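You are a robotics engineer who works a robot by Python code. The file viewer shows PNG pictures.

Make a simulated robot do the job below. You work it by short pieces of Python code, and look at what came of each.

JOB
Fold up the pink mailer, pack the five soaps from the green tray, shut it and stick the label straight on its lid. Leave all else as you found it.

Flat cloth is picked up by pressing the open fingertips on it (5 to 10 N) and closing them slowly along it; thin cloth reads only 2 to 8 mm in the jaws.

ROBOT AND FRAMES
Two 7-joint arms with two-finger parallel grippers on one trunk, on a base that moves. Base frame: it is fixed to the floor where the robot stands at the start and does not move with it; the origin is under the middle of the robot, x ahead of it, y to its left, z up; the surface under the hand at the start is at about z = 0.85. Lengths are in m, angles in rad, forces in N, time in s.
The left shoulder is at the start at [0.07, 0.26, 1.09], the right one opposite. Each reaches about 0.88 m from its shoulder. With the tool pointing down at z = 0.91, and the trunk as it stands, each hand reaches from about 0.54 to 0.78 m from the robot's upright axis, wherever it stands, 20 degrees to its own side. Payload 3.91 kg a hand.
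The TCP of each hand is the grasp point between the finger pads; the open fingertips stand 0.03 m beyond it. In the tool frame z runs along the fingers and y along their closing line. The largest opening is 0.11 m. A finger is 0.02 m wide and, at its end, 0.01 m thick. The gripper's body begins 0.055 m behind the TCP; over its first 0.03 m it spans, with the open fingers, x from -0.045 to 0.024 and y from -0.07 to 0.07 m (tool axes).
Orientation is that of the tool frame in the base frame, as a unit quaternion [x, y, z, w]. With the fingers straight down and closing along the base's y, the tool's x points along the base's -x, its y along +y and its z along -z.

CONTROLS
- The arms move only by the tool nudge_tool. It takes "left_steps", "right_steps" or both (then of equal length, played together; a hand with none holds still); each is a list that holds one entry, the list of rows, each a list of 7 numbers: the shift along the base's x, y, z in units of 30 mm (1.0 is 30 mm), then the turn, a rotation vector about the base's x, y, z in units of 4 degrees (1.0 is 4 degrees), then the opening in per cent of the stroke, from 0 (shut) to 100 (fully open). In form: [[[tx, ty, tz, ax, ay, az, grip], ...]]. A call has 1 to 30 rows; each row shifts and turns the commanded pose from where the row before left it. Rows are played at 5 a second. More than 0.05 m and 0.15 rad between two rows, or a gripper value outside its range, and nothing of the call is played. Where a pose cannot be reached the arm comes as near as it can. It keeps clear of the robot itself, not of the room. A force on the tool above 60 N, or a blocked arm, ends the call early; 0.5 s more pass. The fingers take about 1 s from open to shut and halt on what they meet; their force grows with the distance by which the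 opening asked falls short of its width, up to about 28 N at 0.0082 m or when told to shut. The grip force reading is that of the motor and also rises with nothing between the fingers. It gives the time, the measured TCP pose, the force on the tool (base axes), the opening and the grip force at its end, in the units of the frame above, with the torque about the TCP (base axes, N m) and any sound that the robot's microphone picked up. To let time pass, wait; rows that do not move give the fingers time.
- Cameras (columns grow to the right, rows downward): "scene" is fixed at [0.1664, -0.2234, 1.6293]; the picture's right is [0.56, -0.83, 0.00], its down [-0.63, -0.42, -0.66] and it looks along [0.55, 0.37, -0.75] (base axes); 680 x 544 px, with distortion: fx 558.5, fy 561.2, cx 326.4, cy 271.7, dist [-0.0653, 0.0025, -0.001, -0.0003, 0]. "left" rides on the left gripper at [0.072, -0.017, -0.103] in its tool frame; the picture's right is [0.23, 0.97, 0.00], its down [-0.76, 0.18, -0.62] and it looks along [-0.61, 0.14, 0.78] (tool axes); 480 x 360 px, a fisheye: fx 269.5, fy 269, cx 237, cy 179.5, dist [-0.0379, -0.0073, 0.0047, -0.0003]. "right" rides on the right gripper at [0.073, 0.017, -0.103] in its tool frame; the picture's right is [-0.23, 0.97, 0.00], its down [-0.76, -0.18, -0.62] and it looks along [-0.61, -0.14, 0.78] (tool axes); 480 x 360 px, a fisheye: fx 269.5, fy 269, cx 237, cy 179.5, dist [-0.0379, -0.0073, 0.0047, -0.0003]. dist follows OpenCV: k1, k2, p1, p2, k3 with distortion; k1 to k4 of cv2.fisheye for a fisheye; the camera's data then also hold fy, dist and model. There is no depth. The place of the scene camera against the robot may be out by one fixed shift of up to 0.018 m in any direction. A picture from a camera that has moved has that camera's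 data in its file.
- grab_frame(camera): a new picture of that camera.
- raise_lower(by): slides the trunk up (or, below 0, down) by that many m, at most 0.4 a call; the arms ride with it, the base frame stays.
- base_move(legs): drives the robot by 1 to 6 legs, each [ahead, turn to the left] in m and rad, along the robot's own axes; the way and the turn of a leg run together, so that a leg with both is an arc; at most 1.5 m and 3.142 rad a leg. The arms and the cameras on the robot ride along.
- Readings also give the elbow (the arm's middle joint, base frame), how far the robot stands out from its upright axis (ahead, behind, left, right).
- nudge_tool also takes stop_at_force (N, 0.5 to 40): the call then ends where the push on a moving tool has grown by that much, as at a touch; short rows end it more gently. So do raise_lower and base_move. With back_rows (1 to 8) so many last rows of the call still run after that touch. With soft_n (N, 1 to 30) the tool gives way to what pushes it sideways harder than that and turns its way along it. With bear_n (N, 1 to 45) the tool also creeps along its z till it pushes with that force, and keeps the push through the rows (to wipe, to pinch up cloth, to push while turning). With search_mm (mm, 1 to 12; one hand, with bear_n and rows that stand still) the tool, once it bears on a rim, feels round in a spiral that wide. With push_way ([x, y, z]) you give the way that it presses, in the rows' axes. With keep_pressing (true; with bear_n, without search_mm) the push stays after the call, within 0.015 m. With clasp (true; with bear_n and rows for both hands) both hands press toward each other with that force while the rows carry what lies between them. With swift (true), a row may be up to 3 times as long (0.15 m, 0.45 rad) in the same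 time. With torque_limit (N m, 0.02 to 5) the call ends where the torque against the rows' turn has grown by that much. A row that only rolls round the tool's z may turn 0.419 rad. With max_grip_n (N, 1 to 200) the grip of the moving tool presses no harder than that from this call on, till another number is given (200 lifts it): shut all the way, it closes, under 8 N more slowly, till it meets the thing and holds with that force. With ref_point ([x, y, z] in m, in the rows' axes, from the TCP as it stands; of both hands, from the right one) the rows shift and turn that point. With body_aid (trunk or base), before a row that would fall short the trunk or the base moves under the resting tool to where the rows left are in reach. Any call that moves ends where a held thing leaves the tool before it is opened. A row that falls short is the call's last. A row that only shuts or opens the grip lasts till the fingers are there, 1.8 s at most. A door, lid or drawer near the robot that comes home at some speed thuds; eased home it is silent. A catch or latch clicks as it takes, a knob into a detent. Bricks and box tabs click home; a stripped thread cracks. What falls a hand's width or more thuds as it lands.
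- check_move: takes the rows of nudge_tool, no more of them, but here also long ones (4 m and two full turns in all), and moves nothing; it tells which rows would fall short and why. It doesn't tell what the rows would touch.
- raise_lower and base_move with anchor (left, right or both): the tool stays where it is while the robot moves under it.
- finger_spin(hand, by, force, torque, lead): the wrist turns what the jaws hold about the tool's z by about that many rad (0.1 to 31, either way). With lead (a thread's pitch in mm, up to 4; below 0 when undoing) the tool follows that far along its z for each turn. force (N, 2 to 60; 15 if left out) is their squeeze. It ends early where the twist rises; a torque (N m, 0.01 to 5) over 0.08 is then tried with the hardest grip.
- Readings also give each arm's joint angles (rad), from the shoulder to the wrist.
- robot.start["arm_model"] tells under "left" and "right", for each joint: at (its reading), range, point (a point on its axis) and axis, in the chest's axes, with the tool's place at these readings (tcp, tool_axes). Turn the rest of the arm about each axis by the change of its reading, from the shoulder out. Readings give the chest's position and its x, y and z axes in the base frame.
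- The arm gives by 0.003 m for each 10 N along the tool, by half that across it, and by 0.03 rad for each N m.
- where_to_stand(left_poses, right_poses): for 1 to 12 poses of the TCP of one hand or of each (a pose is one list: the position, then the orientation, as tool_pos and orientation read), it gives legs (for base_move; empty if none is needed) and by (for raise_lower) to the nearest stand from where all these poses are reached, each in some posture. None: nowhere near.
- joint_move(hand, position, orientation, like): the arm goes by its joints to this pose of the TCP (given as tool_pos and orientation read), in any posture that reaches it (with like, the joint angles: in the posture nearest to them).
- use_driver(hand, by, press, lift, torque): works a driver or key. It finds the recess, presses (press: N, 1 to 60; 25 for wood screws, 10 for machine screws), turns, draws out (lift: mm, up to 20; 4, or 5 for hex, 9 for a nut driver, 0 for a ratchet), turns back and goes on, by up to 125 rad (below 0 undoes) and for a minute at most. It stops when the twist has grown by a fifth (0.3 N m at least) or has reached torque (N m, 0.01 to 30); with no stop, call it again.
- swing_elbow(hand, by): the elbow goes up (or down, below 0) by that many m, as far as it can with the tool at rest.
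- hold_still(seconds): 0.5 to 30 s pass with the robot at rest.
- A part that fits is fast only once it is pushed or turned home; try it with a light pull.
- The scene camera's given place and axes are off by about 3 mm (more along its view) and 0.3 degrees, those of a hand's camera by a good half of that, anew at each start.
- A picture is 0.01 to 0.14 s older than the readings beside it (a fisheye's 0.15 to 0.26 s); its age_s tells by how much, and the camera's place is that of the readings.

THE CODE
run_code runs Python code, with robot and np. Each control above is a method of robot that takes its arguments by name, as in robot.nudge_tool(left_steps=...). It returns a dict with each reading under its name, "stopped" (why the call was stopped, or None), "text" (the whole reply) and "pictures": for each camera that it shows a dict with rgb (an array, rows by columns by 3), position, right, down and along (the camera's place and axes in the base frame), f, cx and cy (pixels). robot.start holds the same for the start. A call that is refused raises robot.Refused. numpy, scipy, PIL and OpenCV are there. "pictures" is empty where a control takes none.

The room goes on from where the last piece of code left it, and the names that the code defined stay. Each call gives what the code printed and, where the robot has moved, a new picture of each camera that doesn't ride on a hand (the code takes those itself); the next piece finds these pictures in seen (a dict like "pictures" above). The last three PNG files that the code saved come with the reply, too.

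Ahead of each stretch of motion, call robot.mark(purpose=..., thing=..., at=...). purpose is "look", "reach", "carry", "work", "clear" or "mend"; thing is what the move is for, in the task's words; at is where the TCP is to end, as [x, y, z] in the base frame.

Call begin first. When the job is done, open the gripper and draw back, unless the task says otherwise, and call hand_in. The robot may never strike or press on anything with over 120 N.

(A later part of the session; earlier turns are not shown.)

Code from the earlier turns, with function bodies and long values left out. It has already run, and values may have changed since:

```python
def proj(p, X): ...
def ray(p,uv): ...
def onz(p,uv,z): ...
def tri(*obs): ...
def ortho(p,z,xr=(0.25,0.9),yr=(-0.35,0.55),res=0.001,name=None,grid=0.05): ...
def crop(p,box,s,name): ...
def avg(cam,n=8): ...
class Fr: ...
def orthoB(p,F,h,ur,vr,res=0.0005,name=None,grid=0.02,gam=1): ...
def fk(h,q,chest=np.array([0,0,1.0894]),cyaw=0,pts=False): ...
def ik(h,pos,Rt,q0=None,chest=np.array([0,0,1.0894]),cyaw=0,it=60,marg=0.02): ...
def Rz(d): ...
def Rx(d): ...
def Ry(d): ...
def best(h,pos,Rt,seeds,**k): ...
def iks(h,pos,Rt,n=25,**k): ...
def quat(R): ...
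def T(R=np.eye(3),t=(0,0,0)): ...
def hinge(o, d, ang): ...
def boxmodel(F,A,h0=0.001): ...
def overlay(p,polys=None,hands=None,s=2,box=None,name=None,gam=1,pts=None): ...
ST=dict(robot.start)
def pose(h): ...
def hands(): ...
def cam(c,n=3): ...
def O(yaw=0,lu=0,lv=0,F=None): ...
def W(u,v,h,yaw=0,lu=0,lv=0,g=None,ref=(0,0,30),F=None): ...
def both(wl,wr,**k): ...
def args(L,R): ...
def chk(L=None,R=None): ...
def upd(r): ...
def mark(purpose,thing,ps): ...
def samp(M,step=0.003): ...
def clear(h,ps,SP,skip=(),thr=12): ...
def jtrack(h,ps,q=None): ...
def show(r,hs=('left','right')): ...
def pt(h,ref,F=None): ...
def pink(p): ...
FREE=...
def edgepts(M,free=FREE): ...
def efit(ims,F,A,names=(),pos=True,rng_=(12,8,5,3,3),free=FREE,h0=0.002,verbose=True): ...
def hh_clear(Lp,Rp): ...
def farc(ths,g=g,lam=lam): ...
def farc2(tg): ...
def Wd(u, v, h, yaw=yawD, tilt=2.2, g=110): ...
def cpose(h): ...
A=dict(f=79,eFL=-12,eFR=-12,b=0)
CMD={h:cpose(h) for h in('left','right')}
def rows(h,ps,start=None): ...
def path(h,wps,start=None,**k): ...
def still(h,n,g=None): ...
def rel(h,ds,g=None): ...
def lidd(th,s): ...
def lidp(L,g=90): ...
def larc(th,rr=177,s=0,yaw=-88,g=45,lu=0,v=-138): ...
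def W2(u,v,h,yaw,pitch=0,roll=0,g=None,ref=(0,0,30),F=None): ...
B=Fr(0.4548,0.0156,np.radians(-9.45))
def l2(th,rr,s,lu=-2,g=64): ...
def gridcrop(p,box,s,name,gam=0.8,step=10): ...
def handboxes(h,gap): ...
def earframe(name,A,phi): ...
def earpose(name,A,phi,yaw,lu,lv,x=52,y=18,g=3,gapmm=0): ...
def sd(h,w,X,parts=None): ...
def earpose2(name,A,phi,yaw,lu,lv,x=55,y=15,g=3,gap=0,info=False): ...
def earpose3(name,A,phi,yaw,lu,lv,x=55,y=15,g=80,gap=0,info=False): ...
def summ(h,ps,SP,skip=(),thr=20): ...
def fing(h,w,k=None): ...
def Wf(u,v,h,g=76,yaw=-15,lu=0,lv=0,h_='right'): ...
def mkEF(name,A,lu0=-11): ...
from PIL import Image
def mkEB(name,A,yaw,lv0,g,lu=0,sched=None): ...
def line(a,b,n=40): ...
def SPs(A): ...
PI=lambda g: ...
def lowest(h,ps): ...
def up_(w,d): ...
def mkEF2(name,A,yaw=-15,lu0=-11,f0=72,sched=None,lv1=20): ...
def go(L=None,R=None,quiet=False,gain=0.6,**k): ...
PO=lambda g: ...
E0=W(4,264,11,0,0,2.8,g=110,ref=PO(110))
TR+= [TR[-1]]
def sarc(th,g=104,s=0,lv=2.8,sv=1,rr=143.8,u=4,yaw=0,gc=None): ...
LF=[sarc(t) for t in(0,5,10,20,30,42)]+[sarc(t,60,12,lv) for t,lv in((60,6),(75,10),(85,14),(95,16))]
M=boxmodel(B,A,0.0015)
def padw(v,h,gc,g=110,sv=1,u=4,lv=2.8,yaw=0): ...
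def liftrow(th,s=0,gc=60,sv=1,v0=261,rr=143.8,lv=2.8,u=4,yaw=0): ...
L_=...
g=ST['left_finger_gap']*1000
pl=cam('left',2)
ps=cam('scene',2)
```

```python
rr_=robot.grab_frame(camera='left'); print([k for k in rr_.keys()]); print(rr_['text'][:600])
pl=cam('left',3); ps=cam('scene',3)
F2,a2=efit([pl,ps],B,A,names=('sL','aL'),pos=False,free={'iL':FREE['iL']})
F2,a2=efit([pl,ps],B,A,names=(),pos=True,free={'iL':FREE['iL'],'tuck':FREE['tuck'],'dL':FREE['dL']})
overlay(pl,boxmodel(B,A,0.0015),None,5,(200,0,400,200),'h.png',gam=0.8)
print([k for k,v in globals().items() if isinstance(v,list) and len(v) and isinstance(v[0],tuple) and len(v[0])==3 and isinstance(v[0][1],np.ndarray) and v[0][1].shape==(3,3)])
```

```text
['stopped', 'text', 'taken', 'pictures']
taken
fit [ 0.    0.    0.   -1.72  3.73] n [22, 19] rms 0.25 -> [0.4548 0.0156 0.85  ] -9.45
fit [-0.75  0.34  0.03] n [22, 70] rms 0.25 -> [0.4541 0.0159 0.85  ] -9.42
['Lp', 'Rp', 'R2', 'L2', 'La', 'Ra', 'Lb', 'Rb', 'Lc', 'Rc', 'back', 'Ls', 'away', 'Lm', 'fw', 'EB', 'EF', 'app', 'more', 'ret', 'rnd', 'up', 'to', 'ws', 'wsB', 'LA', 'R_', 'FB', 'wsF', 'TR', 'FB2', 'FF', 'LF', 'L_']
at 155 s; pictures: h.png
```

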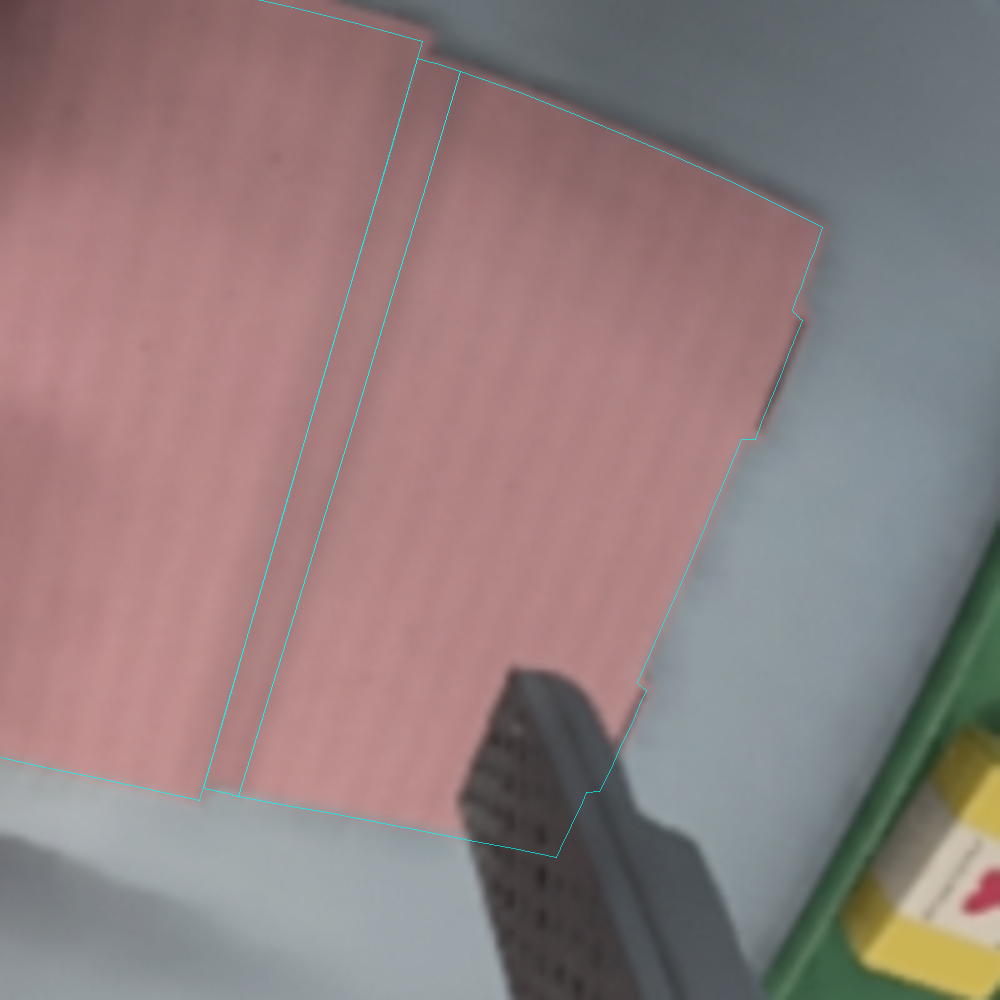

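```python
for k in ['Lp','Rp','R2','L2','La','Ra','Lb','Rb','Lc','Rc']:
    v=globals()[k]; print(k,len(v))
    if k[0]=='R':
        print([ (tuple((B.l(p+R@np.array([0,0.055,0.03]))*1000).round(1).tolist()),g) for p,R,g in v][:16])
gridcrop(pl,(280,110,360,200),10,'h.png',gam=0.7)
```

```text
Lp 10
Rp 10
[((-14.7, -129.7, 152.4), 104.26099336045091), ((-28.8, -115.1, 142.5), 91.14326389862441), ((-44.6, -98.2, 128.3), 74.74610207134128), ((-58.4, -82.9, 112.3), 58.34894024405817), ((-70.0, -69.0, 94.7), 41.95177841677504), ((-79.4, -56.6, 76.0), 25.55461658949193), ((-86.7, -45.6, 56.3), 9.157454762208786), ((-92.8, -36.2, 34.9), 4.0), ((-96.6, -30.0, 15.0), 4.0), ((-97.8, -27.6, 6.0), 4.0)]
R2 17
[((-14.7, -129.7, 152.4), 104.26099336045091), ((-28.8, -115.1, 142.5), 91.14326389862441), ((-44.6, -98.2, 128.3), 74.74610207134128), ((-58.4, -82.9, 112.3), 58.34894024405817), ((-70.0, -69.0, 94.7), 41.95177841677504), ((-79.4, -56.6, 76.0), 25.55461658949193), ((-86.7, -45.6, 56.3), 9.157454762208786), ((-92.8, -36.2, 34.9), 4.0), ((-96.6, -30.0, 15.0), 4.0), ((-97.8, -27.6, 6.0), 4.0), ((-93.8, -27.5, 17.3), 4.0), ((-82.6, -27.4, 40.1), 4.0), ((-65.0, -27.1, 50.0), 4.0), ((-42.7, -26.7, 49.5), 4.0), ((-15.6, -26.2, 47.2), 4.0), ((9.4, -25.8, 42.8), 4.0)]
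L2 17
La 10
Ra 10
[((81.7, -203.2, 8.6), 110.0), ((92.9, -188.3, 24.5), 110.0), ((82.5, -168.2, 30.4), 105.97624096091928), ((55.8, -147.0, 35.9), 101.60022471894386), ((20.7, -126.1, 41.0), 97.22420847696844), ((-14.9, -106.7, 45.7), 92.84819223499304), ((-42.8, -89.9, 50.1), 88.47217599301761), ((-55.1, -77.0, 54.2), 84.0961597510422), ((-56.1, -70.0, 33.4), 84.0), ((-56.1, -67.7, 19.3), 84.0)]
Lb 7
Rb 16
[((-40.4, -67.8, 19.6), 84), ((-40.3, -67.8, 24.2), 84), ((-39.5, -67.8, 31.0), 84), ((-37.8, -67.8, 38.8), 84), ((-34.6, -67.8, 47.4), 84), ((-29.7, -67.8, 56.4), 84), ((-23.1, -67.8, 65.8), 84), ((-15.1, -67.8, 74.3), 84), ((-5.6, -67.8, 81.4), 84), ((3.2, -67.8, 86.6), 84), ((11.8, -67.8, 90.1), 84), ((21.2, -67.8, 91.8), 84), ((27.8, -67.8, 91.0), 84), ((30.6, -67.8, 90.5), 84), ((40.5, -67.9, 87.2), 84), ((48.8, -67.9, 82.6), 84)]
Lc 4
Rc 4
[((-167.9, -56.8, 31.3), 4), ((-165.9, -56.8, -6.7), 4), ((-125.9, -56.8, 41.3), 4), ((-70.9, -56.9, 53.3), 4)]
at 155 s; pictures: h.png
```

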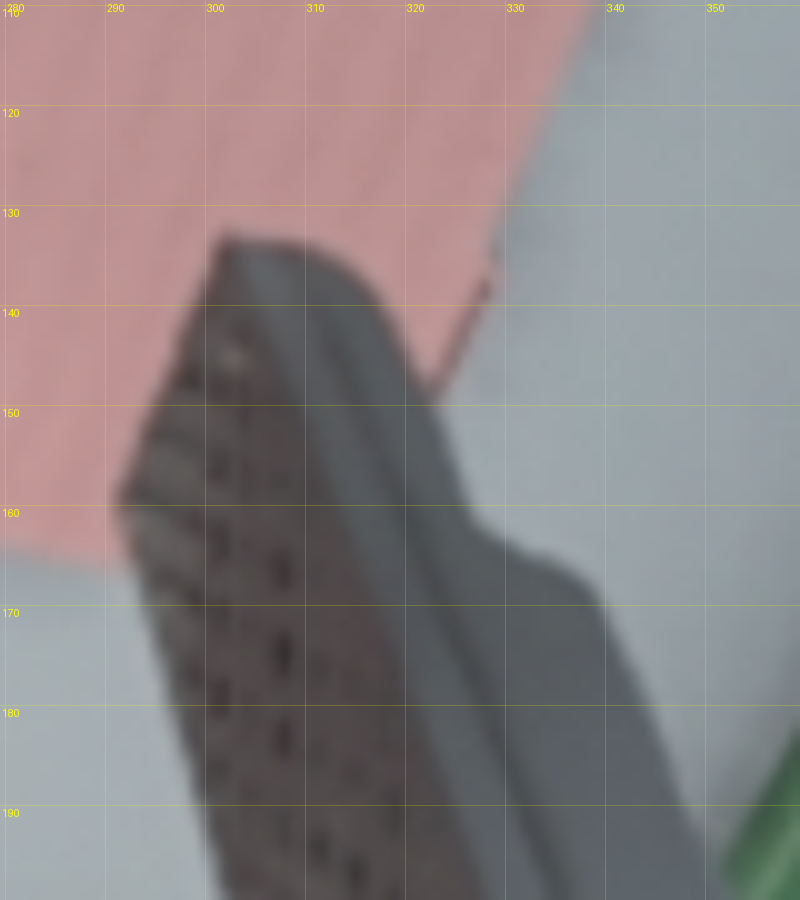

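```python
B=Fr(0.4544,0.0158,np.radians(-9.44)) if abs(B.yaw)<1 else Fr(0.4544,0.0158,-9.44)
print(B.o,B.yaw)
L_=path('left',[W(4,196,62,0,0,3.3,g=110),padw(264.5,18,110,lv=3.6),padw(263.5,1.2,110,lv=3.6)],v=0.025)
L_+=[L_[-1]]
print(len(L_),summ('left',L_,SPs(A),thr=20))
assert 'every row' in chk(L=L_)['text']
mark('mend','edge of the left side wall of the pink mailer',L_)
r=go(L=L_,max_grip_n=200,quiet=True)
r=go(L=still('left',4,60),max_grip_n=5.5,gain=0)
def padrep(h='left',sv=1):
    g=ST[h+'_finger_gap']*1000
    print('outer pad',pt(h,(0,sv*g/2,30)).round(1),'inner',pt(h,(0,-sv*g/2,30)).round(1),'Fmean',(np.array(ST[h+'_mean force'])@B.R).round(2))
padrep()
pl=cam('left',3)
overlay(pl,boxmodel(B,A,0.0015),None,8,(280,100,400,210),'h.png',gam=0.8)
```

```text
[0.4544 0.0158 0.85  ] -0.1647590813882647
7 {'eBL': (17.7, 'tip', 2), 'sL': (6.8, 'tip', 6), 'iL': (3.5, 'tip', 5)}
check 7 rows: every row is in reach
left vs plan [-0.5 -0.7  0.4]
left vs plan [ 0.1  2.4 -0.4]
L tip[  3.9 212.5   4.6] yaw 0.3 lu 0.0 lv 2.9 gap 95.9 gf 4.9 F[ 0.  10.2  0.4] T[ 0.33  0.02 -0.07] q[ 2.02  0.55 -2.07  1.95 -1.15  0.28  2.78]
R tip[  1.7 -40.    2.6] yaw -14.8 lu 0.1 lv 0.1 gap 75.5 gf 0.1 F[-3.  -8.  30.1] T[0.03 0.07 0.05] q[ 2.1  -0.01 -2.1   1.88 -0.92  0.35 -2.42]
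  | left_mean force: [1.39, 7.3, 0.14]
  | right_mean force: [-3.72, -6.71, 29.83]
  | right_still pressing with: 30
t 162.8 chest z 1.0886
outer pad [  3.6 260.4   2.2] inner [  4.1 164.6   7. ] Fmean [0.17 7.43 0.14]
at 164 s; pictures: scene, h.png
```

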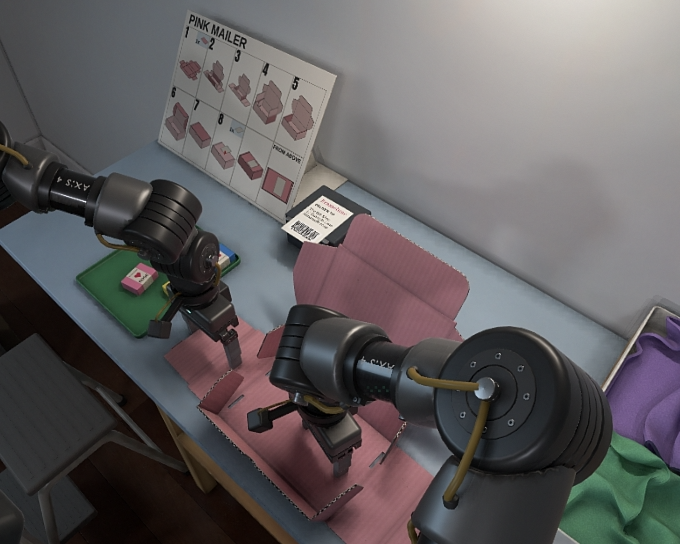

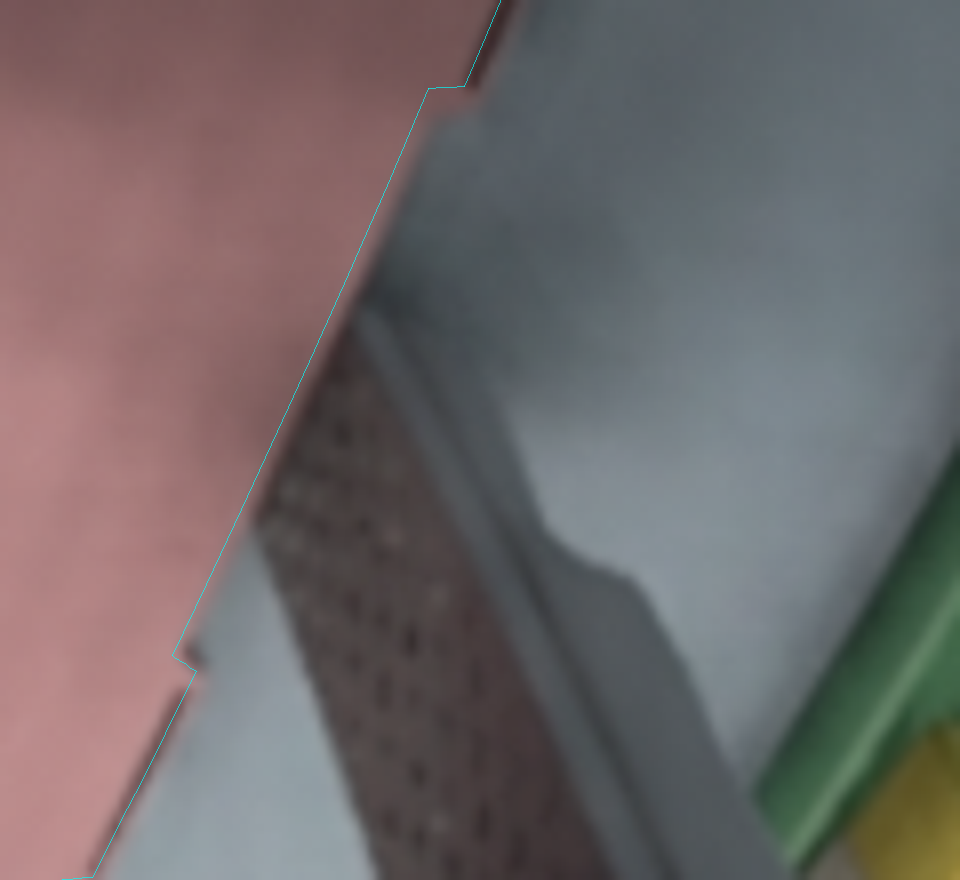

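```python
C0L=CMD['left']
L_=rel('left',[(0,0,-4),(0,0,-8),(0,0,-11),(0,0,-11),(0,0,-11)],60)
mark('reach','edge of the left side wall of the pink mailer',L_)
r=go(L=L_,gain=0); padrep()
CMD['left']=L_[-1][:2]
```

```text
left vs plan [0.6 0.7 2.1]
L tip[  4.2 211.5   1.7] yaw 0.4 lu 0.0 lv 1.6 gap 95.6 gf 3.8 F[-0.7  9.8 19. ] T[1.   0.08 0.  ] q[ 2.01  0.53 -2.07  1.94 -1.16  0.27  2.78]
R tip[  1.9 -40.    2.6] yaw -14.8 lu 0.3 lv 0.0 gap 75.5 gf 0.0 F[ 0.6 -5.5 28.5] T[-0.04  0.04  0.02] q[ 2.1  -0.01 -2.1   1.88 -0.92  0.35 -2.42]
  | left_mean force: [0.34, 8.96, 19.51]
  | right_mean force: [-0.35, -5.51, 28.63]
  | right_still pressing with: 30
t 165.8 chest z 1.0879
outer pad [  3.9 259.3   0.4] inner [  4.6 163.7   3.1] Fmean [-1.13  8.89 19.51]
at 166 s; pictures: scene
```

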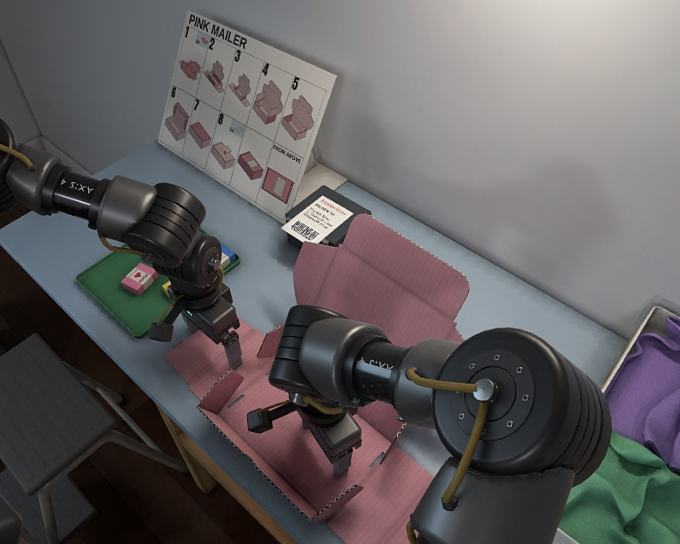

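```python
def zrow(z,Rr=105,s=0,gc=60,C=None,sv=1,extra=0.7):
    C=C or C0L
    dv=-(Rr-np.sqrt(Rr**2-max(z,0)**2))-extra
    return (C[0]+B.R@np.array([0,sv*dv,z-1.8-s])/1000,C[1],gc)
L_=[zrow(z) for z in(-4.5,-0.5,2,5.5,10,16,23,30)]
assert 'every row' in chk(L=L_)['text']
mark('work','raise the left side wall of the pink mailer',L_)
r=go(L=L_,gain=0); CMD['left']=L_[-1][:2]
g=ST['left_finger_gap']*1000; print(pt('left',(0,g/2,30)))
pl=cam('left',2); ps=cam('scene',2)
overlay(pl,boxmodel(B,dict(A,sL=12),0.0015),None,2,None,'h.png',gam=0.8)
```

```text
check 8 rows: every row is in reach
left vs plan [ 0.6  1.9 -2. ]
L tip[  4.3 206.6  31.6] yaw 0.3 lu -0.1 lv 2.9 gap 95.6 gf 3.9 F[-0.2  8.3  1.7] T[ 0.33 -0.03 -0.07] q[ 2.08  0.54 -2.06  1.95 -1.17  0.35  2.79]
R tip[  1.8 -40.    2.6] yaw -14.8 lu 0.2 lv 0.1 gap 75.5 gf 0.0 F[-1.9 -7.1 29.4] T[0.04 0.07 0.03] q[ 2.1  -0.01 -2.09  1.88 -0.92  0.35 -2.42]
  | right_still pressing with: 30
t 170.5 chest z 1.088
[  4.05465051 254.35630562  29.23240679]
at 173 s; pictures: scene, h.png
```

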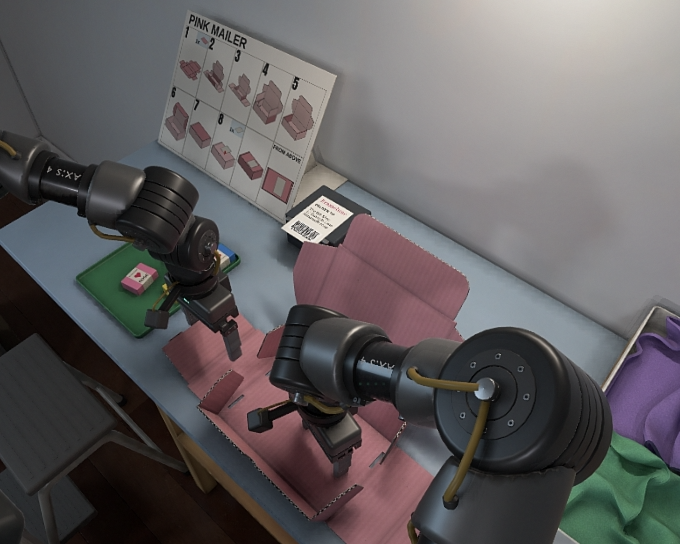

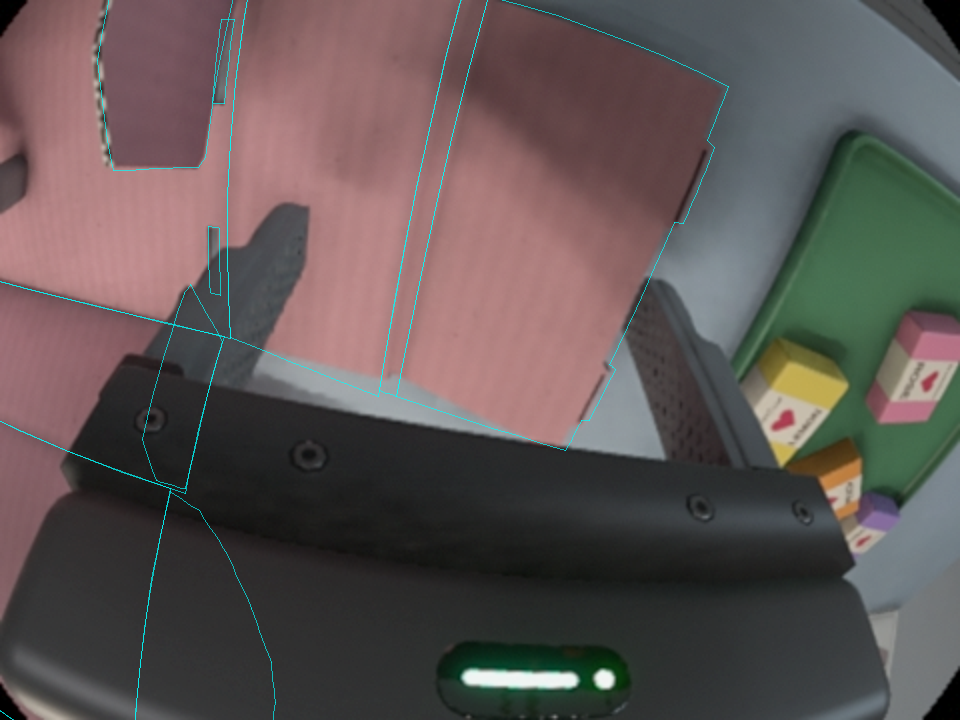

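```python
F2,a2=efit([pl,ps],B,dict(A,sL=2,aL=10,bL=10),names=('sL','aL'),pos=False,free={'iL':FREE['iL']})
C1L=CMD['left']
def psirow(psi,s=0,gc=60,C=None,sv=1,psi0=22,r=73.8):
    C=C or C1L; a=np.radians(psi); b=np.radians(psi0)
    dv=r*(np.cos(a)-np.cos(b))+1.5*(np.sin(a)-np.sin(b)); dh=r*(np.sin(a)-np.sin(b))-1.5*(np.cos(a)-np.cos(b))-s
    return (C[0]+B.R@np.array([0,sv*dv,dh])/1000,C[1],gc)
L_=[psirow(p,s) for p,s in((26,0),(32,0),(39,0),(46,0.5),(52,2),(57,5),(60,9),(61,11))]
print(summ('left',[(p,R,94) for p,R,g in L_],SPs(A),skip=('iL','sL','aL'),thr=20))
assert 'every row' in chk(L=L_)['text']
r=go(L=L_,gain=0)
g=ST['left_finger_gap']*1000; print(pt('left',(0,g/2,30)))
pl=cam('left',2); ps=cam('scene',2)
overlay(pl,boxmodel(B,dict(A,sL=2,aL=55,bL=8),0.0015),None,2,None,'h.png',gam=0.8)
overlay(ps,boxmodel(B,dict(A,sL=2,aL=55,bL=8),0.0015),None,5,(140,270,320,440),'s.png')
```

```text
fit [ 0.    0.    0.    2.36 11.54] n [19, 16] rms 0.25 -> [0.4544 0.0158 0.85  ] -9.44
{'eBL': (16.3, 'tip', 7), 'eFL': (15.2, 'tip', 7)}
check 8 rows: every row is in reach
left vs plan [0.1 2.6 0.6]
L tip[  3.3 176.2  64.6] yaw 0.2 lu 0.0 lv 1.7 gap 90.7 gf 3.9 F[-3.7  9.2 14.6] T[0.92 0.1  0.05] q[ 2.12  0.46 -2.    1.94 -1.21  0.41  2.86]
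R tip[  1.9 -40.    2.6] yaw -14.8 lu 0.3 lv 0.0 gap 75.5 gf 0.1 F[ 0.5 -6.2 28.7] T[-0.02  0.01  0.05] q[ 2.1  -0.01 -2.1   1.88 -0.92  0.35 -2.42]
  | right_still pressing with: 30
t 176.9 chest z 1.0893
[  3.1878553  221.56660171  63.25086871]
at 179 s; pictures: scene, h.png, s.png
```

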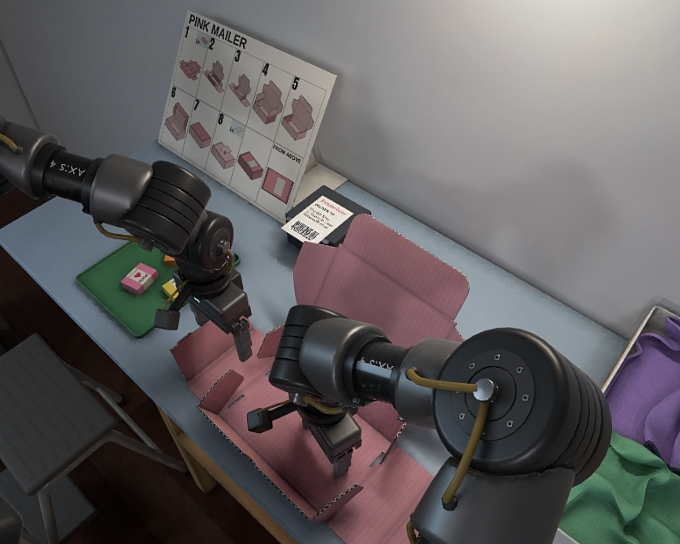

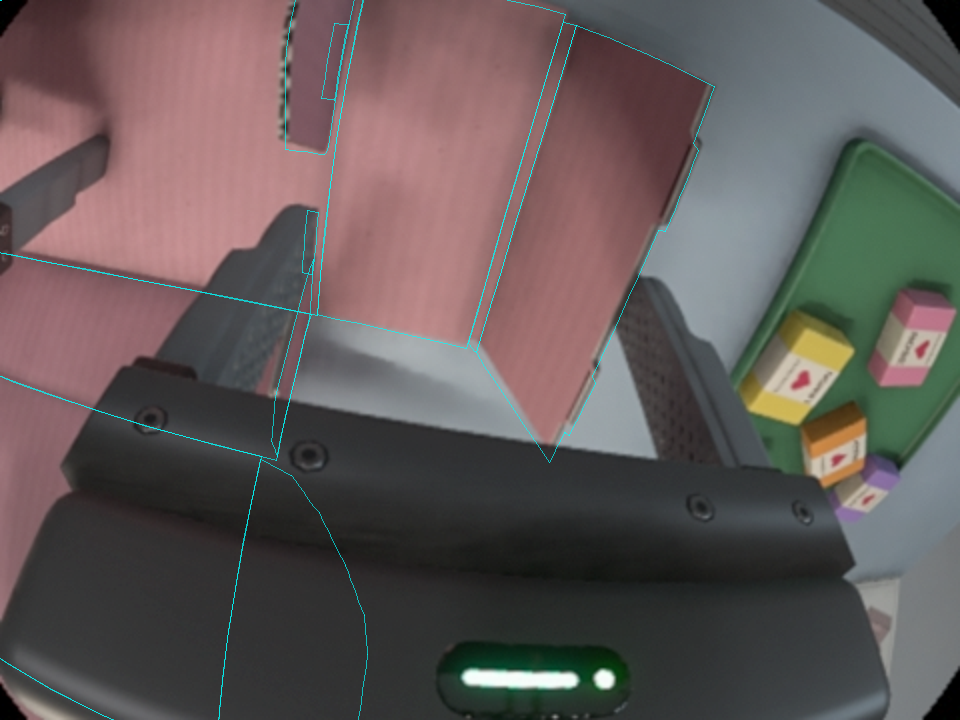

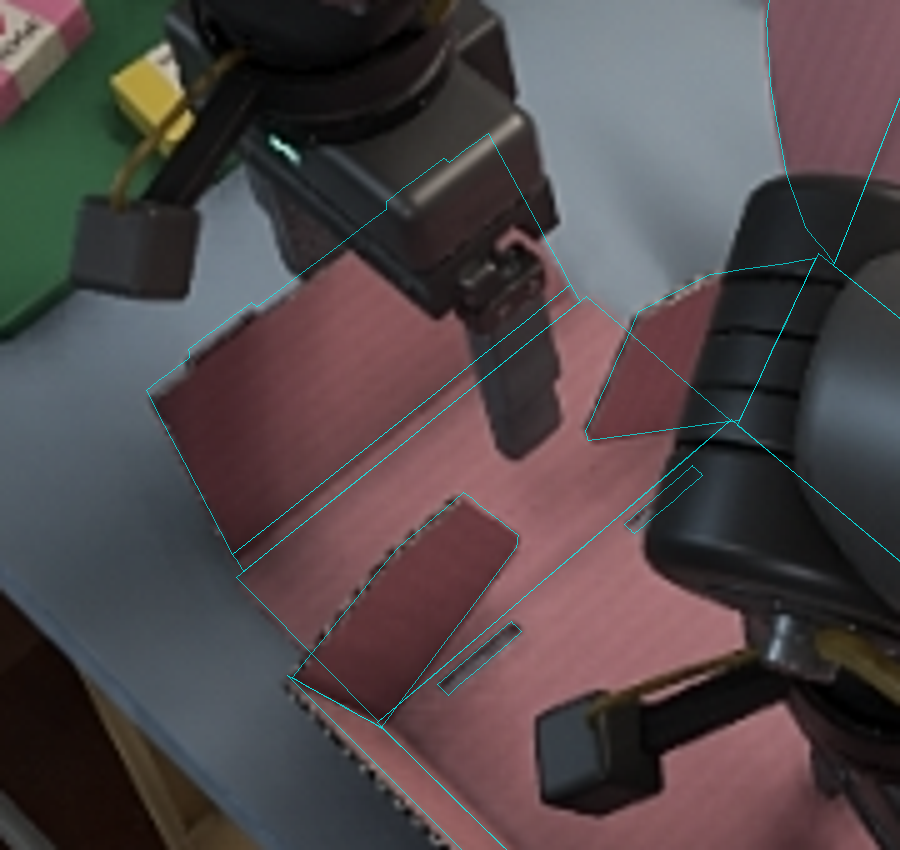

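```python
print(B.l(CMD['left'][0]+CMD['left'][1]@np.array([0,0.04535,0.03]))*1000)
def pw(v,h,g,lv=3.6,sv=1,u=4,yaw=0): return W(u,sv*v,h,yaw,0,sv*lv,g=g,ref=(0,sv*g/2,30))
L_=[pw(*x) for x in[(213,57.5,86),(205,60,80),(195,62,72),(185,62,63),(175,60.5,54),(166,57.5,46),(158,53,42),(153,48,42),(151,42,42),(151,36,42),(151,34,42),(151,34,42)]]
print(summ('left',L_,SPs(A),skip=('iL','sL','aL'),thr=20),hh_clear(L_,still('right',len(L_))))
assert 'every row' in chk(L=L_)['text']
mark('work','break the double crease of the left side wall',L_)
r=go(L=L_,gain=0,max_grip_n=200); padrep()
pl=cam('left',2); ps=cam('scene',2); pr=cam('right',2)
At=dict(A,sL=0,aL=60,bL=80)
a=overlay(pl,boxmodel(B,At,0.0015),None,2,None,gam=0.8); b=overlay(pr,boxmodel(B,At,0.0015),None,2,None,gam=0.8)
Image.fromarray(np.hstack([np.array(a),np.array(b)])).save('h.png')
overlay(ps,boxmodel(B,At,0.0015),None,5,(140,270,320,440),'s.png')
```

```text
[  3.62233682 216.41762038  56.71561133]
{'eFL': (12.7, 'tip', 11), 'eBL': (13.9, 'tip', 6)} (np.float64(57.2), 'body', 'body2')
check 12 rows: every row is in reach
left vs plan [1.9 1.3 0.4]
L tip[  5.9 131.4  36.4] yaw 0.0 lu 0.1 lv 3.4 gap 41.8 gf 0.1 F[-0.3 -0.4  2. ] T[0.04 0.03 0.01] q[ 2.05  0.39 -1.97  1.95 -1.15  0.35  2.96]
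R tip[  1.9 -40.    2.6] yaw -14.8 lu 0.2 lv 0.0 gap 75.5 gf 0.1 F[ 0.3 -4.2 28.1] T[-0.07  0.08  0.05] q[ 2.1  -0.01 -2.09  1.88 -0.92  0.35 -2.42]
  | right_still pressing with: 30
t 183.6 chest z 1.0884
outer pad [  5.9 152.2  35.1] inner [  5.9 110.5  37.6] Fmean [-1.13  8.89 19.51]
at 184 s; pictures: scene, h.png, s.png
```

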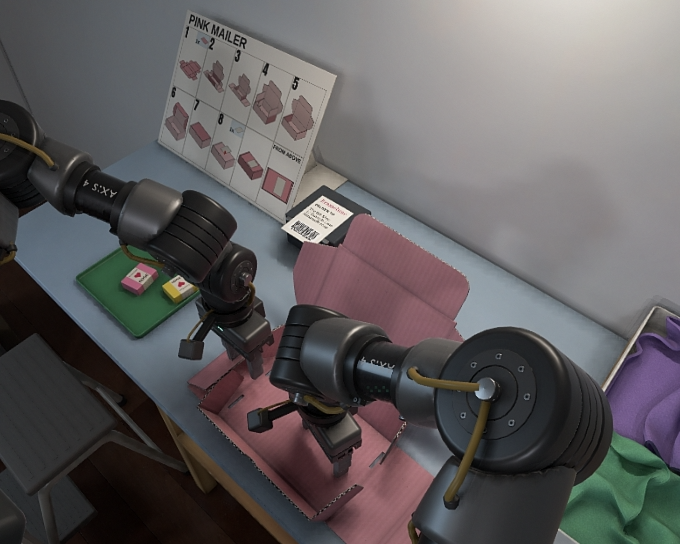

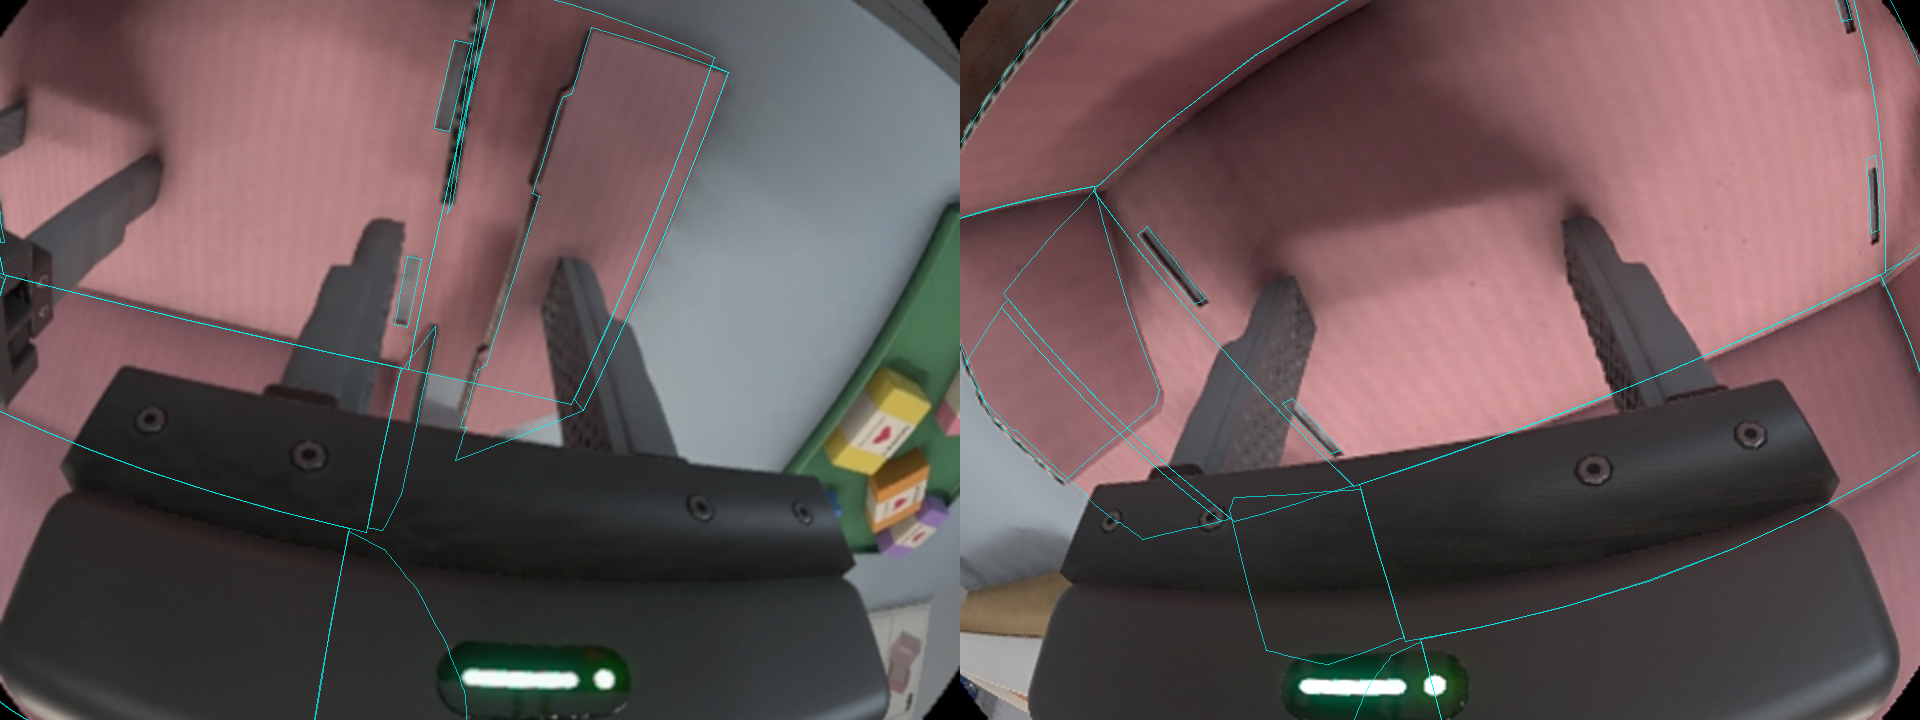

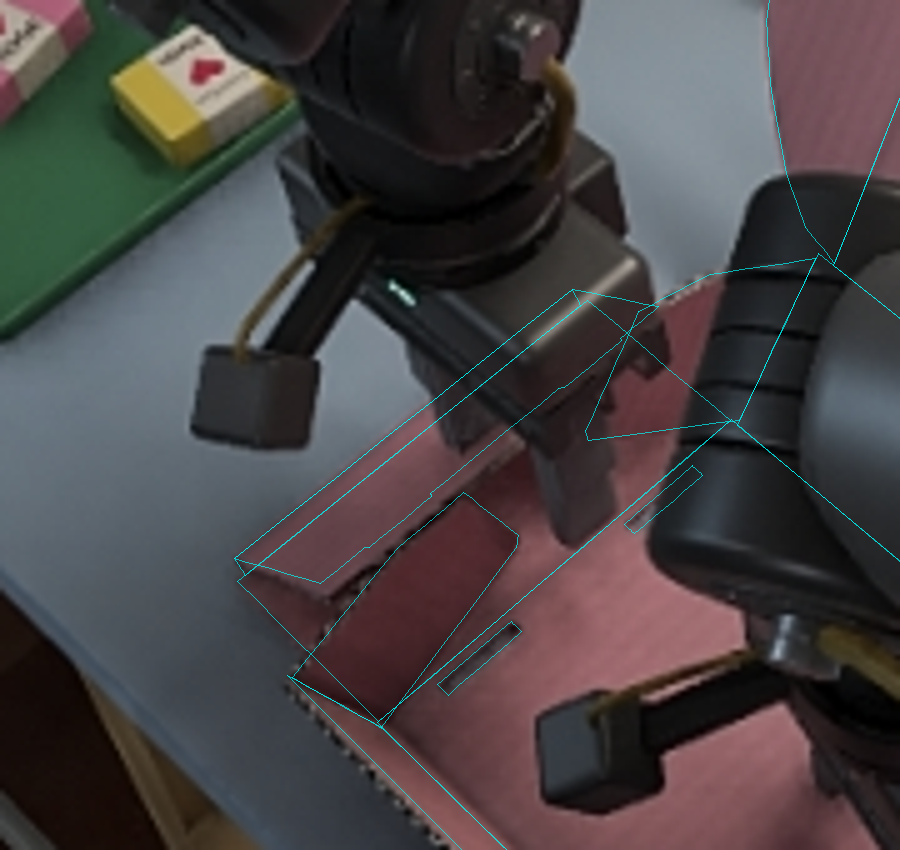

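```python
L_=[pw(*x) for x in[(154,38,42,3),(161,45,38,2.5),(171,51,30,2),(182,52.5,18,1),(189,51,8,0.5),(190,50,0,0),(190,50,0,0),(190,50,0,0)]]
print(summ('left',L_,SPs(A),skip=('iL','sL','aL'),thr=20))
assert 'every row' in chk(L=L_)['text']
mark('reach','inner wall of the left side of the pink mailer',L_)
r=go(L=L_,gain=0); padrep()
pl=cam('left',2); ps=cam('scene',2)
At=dict(A,sL=0,aL=45,bL=45)
overlay(pl,boxmodel(B,At,0.0015),None,2,None,'h.png',gam=0.8)
overlay(ps,boxmodel(B,At,0.0015),None,5,(140,270,320,440),'s.png')
def griprow(th,psi,sv=1,u=5,g=0,yaw=0,r=43.5,dv=-1.5):
    a=np.radians(th); p=np.radians(psi); m=(a+p)/2
    v=116.5+70*np.cos(a)+7*np.cos(m)+r*np.cos(p)+dv; h=1.5+70*np.sin(a)+7*np.sin(m)+r*np.sin(p)
    return W(u,sv*v,h,yaw,0,sv*(90-psi),g=g)
GL=[griprow(t,p) for t,p in((2,90),(7,90),(15,90),(25,90),(36,91),(47,92),(58,93),(68,94),(77,95),(84,96),(88,96),(89,96))]
print(hh_clear(GL,still('right',len(GL))),summ('left',GL,SPs(A),skip=('iL','sL','aL'),thr=20),jtrack('left',GL)); chk(L=GL);
```

```text
{'eFL': (10.4, 'tip', 1), 'eBL': (8.4, 'tip', 1)}
check 8 rows: every row is in reach
left vs plan [ 0.8  0.9 -0.1]
L tip[  4.9 191.6  52.7] yaw -0.2 lu 0.2 lv -0.4 gap 2.1 gf 27.8 F[0.2 3.3 9.3] T[ 0.26  0.03 -0.13] q[ 2.12  0.47 -2.04  1.95 -1.21  0.38  2.84]
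R tip[  1.9 -40.    2.6] yaw -14.8 lu 0.3 lv 0.0 gap 75.5 gf 0.1 F[ 0.6 -4.3 29.2] T[-0.07  0.04  0.06] q[ 2.1  -0.01 -2.09  1.88 -0.92  0.35 -2.42]
  | left_mean force: [-0.69, 3.55, 9.56]
  | right_mean force: [-0.05, -4.48, 28.98]
  | right_still pressing with: 30
t 185.4 chest z 1.0867
outer pad [  4.9 192.6  52.7] inner [  4.9 190.5  52.7] Fmean [-1.26  3.39  9.56]
(np.float64(24.7), 'body2', 'wrist') {} (array([ 2.24,  0.22, -1.94,  1.84, -1.31,  0.56,  2.95]), np.float64(0.0001))
check 12 rows: every row is in reach
at 185 s; pictures: scene, h.png, s.png
```

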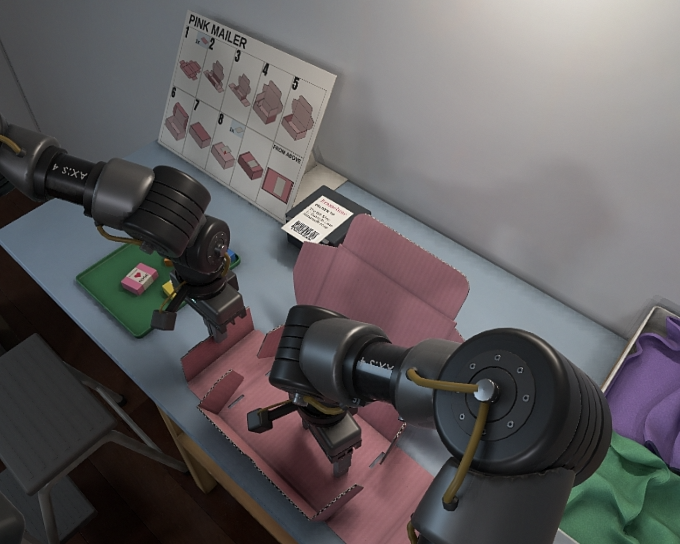

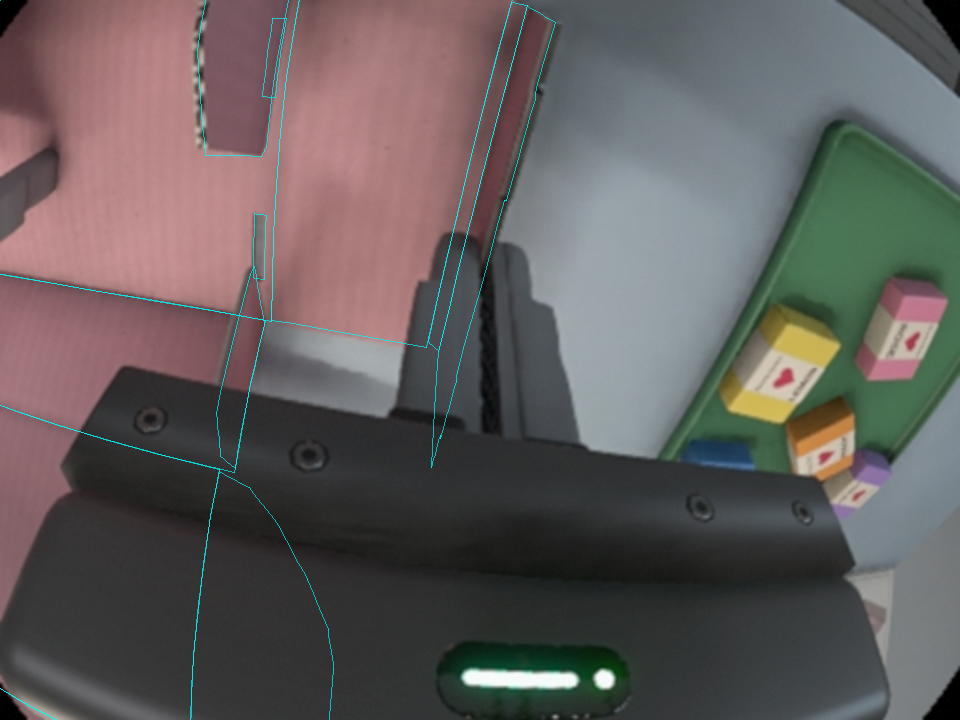

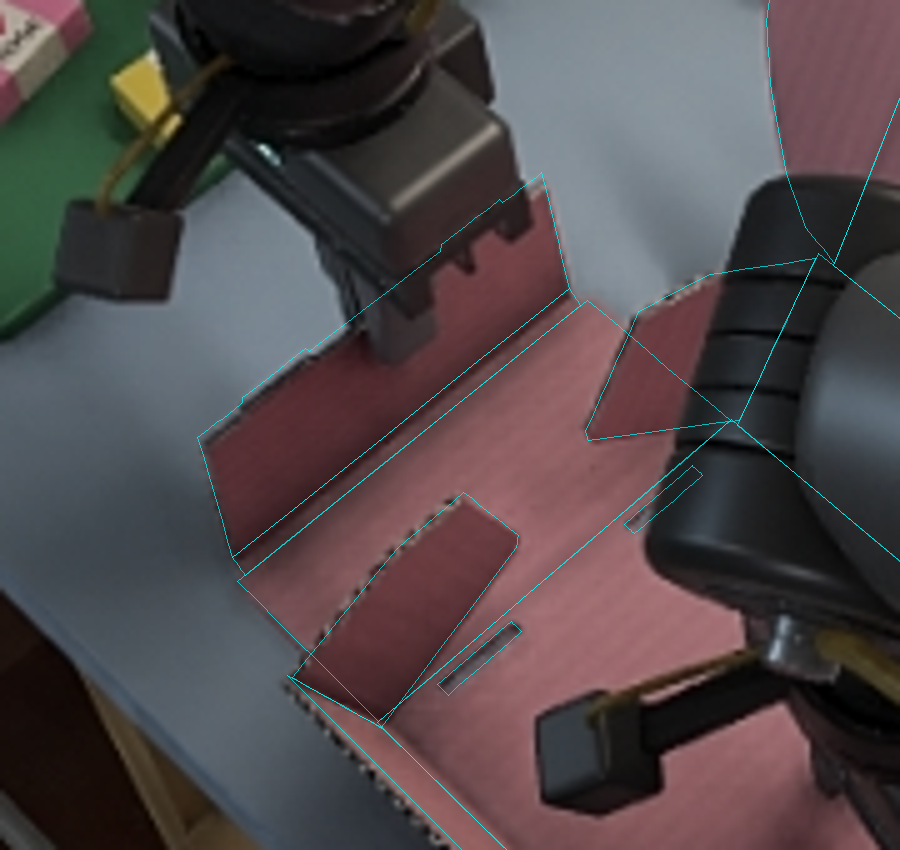

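```python
GL=[griprow(t,p,r=46.5,dv=0) for t,p in((1,90),(7,90),(15,90),(25,90),(36,90),(47,91),(58,91),(68,92),(77,92),(84,93),(89,93),(91,93))]
assert 'every row' in chk(L=GL)['text']
mark('work','raise the left side wall of the pink mailer',GL)
r=go(L=GL,gain=0)
pl=cam('left',2); ps=cam('scene',2); pr=cam('right',2)
At=dict(A,sL=91,aL=1,bL=1,eFL=92,eBL=92)
a=overlay(pl,boxmodel(B,At,0.0015),None,2,None,gam=0.8); b=overlay(pr,boxmodel(B,At,0.0015),None,2,None,gam=0.8)
Image.fromarray(np.hstack([np.array(a),np.array(b)])).save('h.png')
overlay(ps,boxmodel(B,At,0.0015),None,3,(140,190,500,544),'s.png')
```

```text
check 12 rows: every row is in reach
left vs plan [-1.1  1.5  0.3]
L tip[  3.5 114.9 128.1] yaw -0.2 lu 0.0 lv -3.8 gap 2.1 gf 28.0 F[-3.3  2.9  9.4] T[ 0.32  0.22 -0.11] q[ 2.24  0.26 -1.93  1.85 -1.29  0.56  2.94]
R tip[  1.9 -39.9   2.6] yaw -14.9 lu 0.3 lv 0.0 gap 75.5 gf 0.1 F[ 1.  -4.1 28.3] T[-0.08  0.04  0.02] q[ 2.1  -0.01 -2.1   1.88 -0.92  0.35 -2.42]
  | right_still pressing with: 30
t 188.2 chest z 1.0891
at 188 s; pictures: scene, h.png, s.png
```

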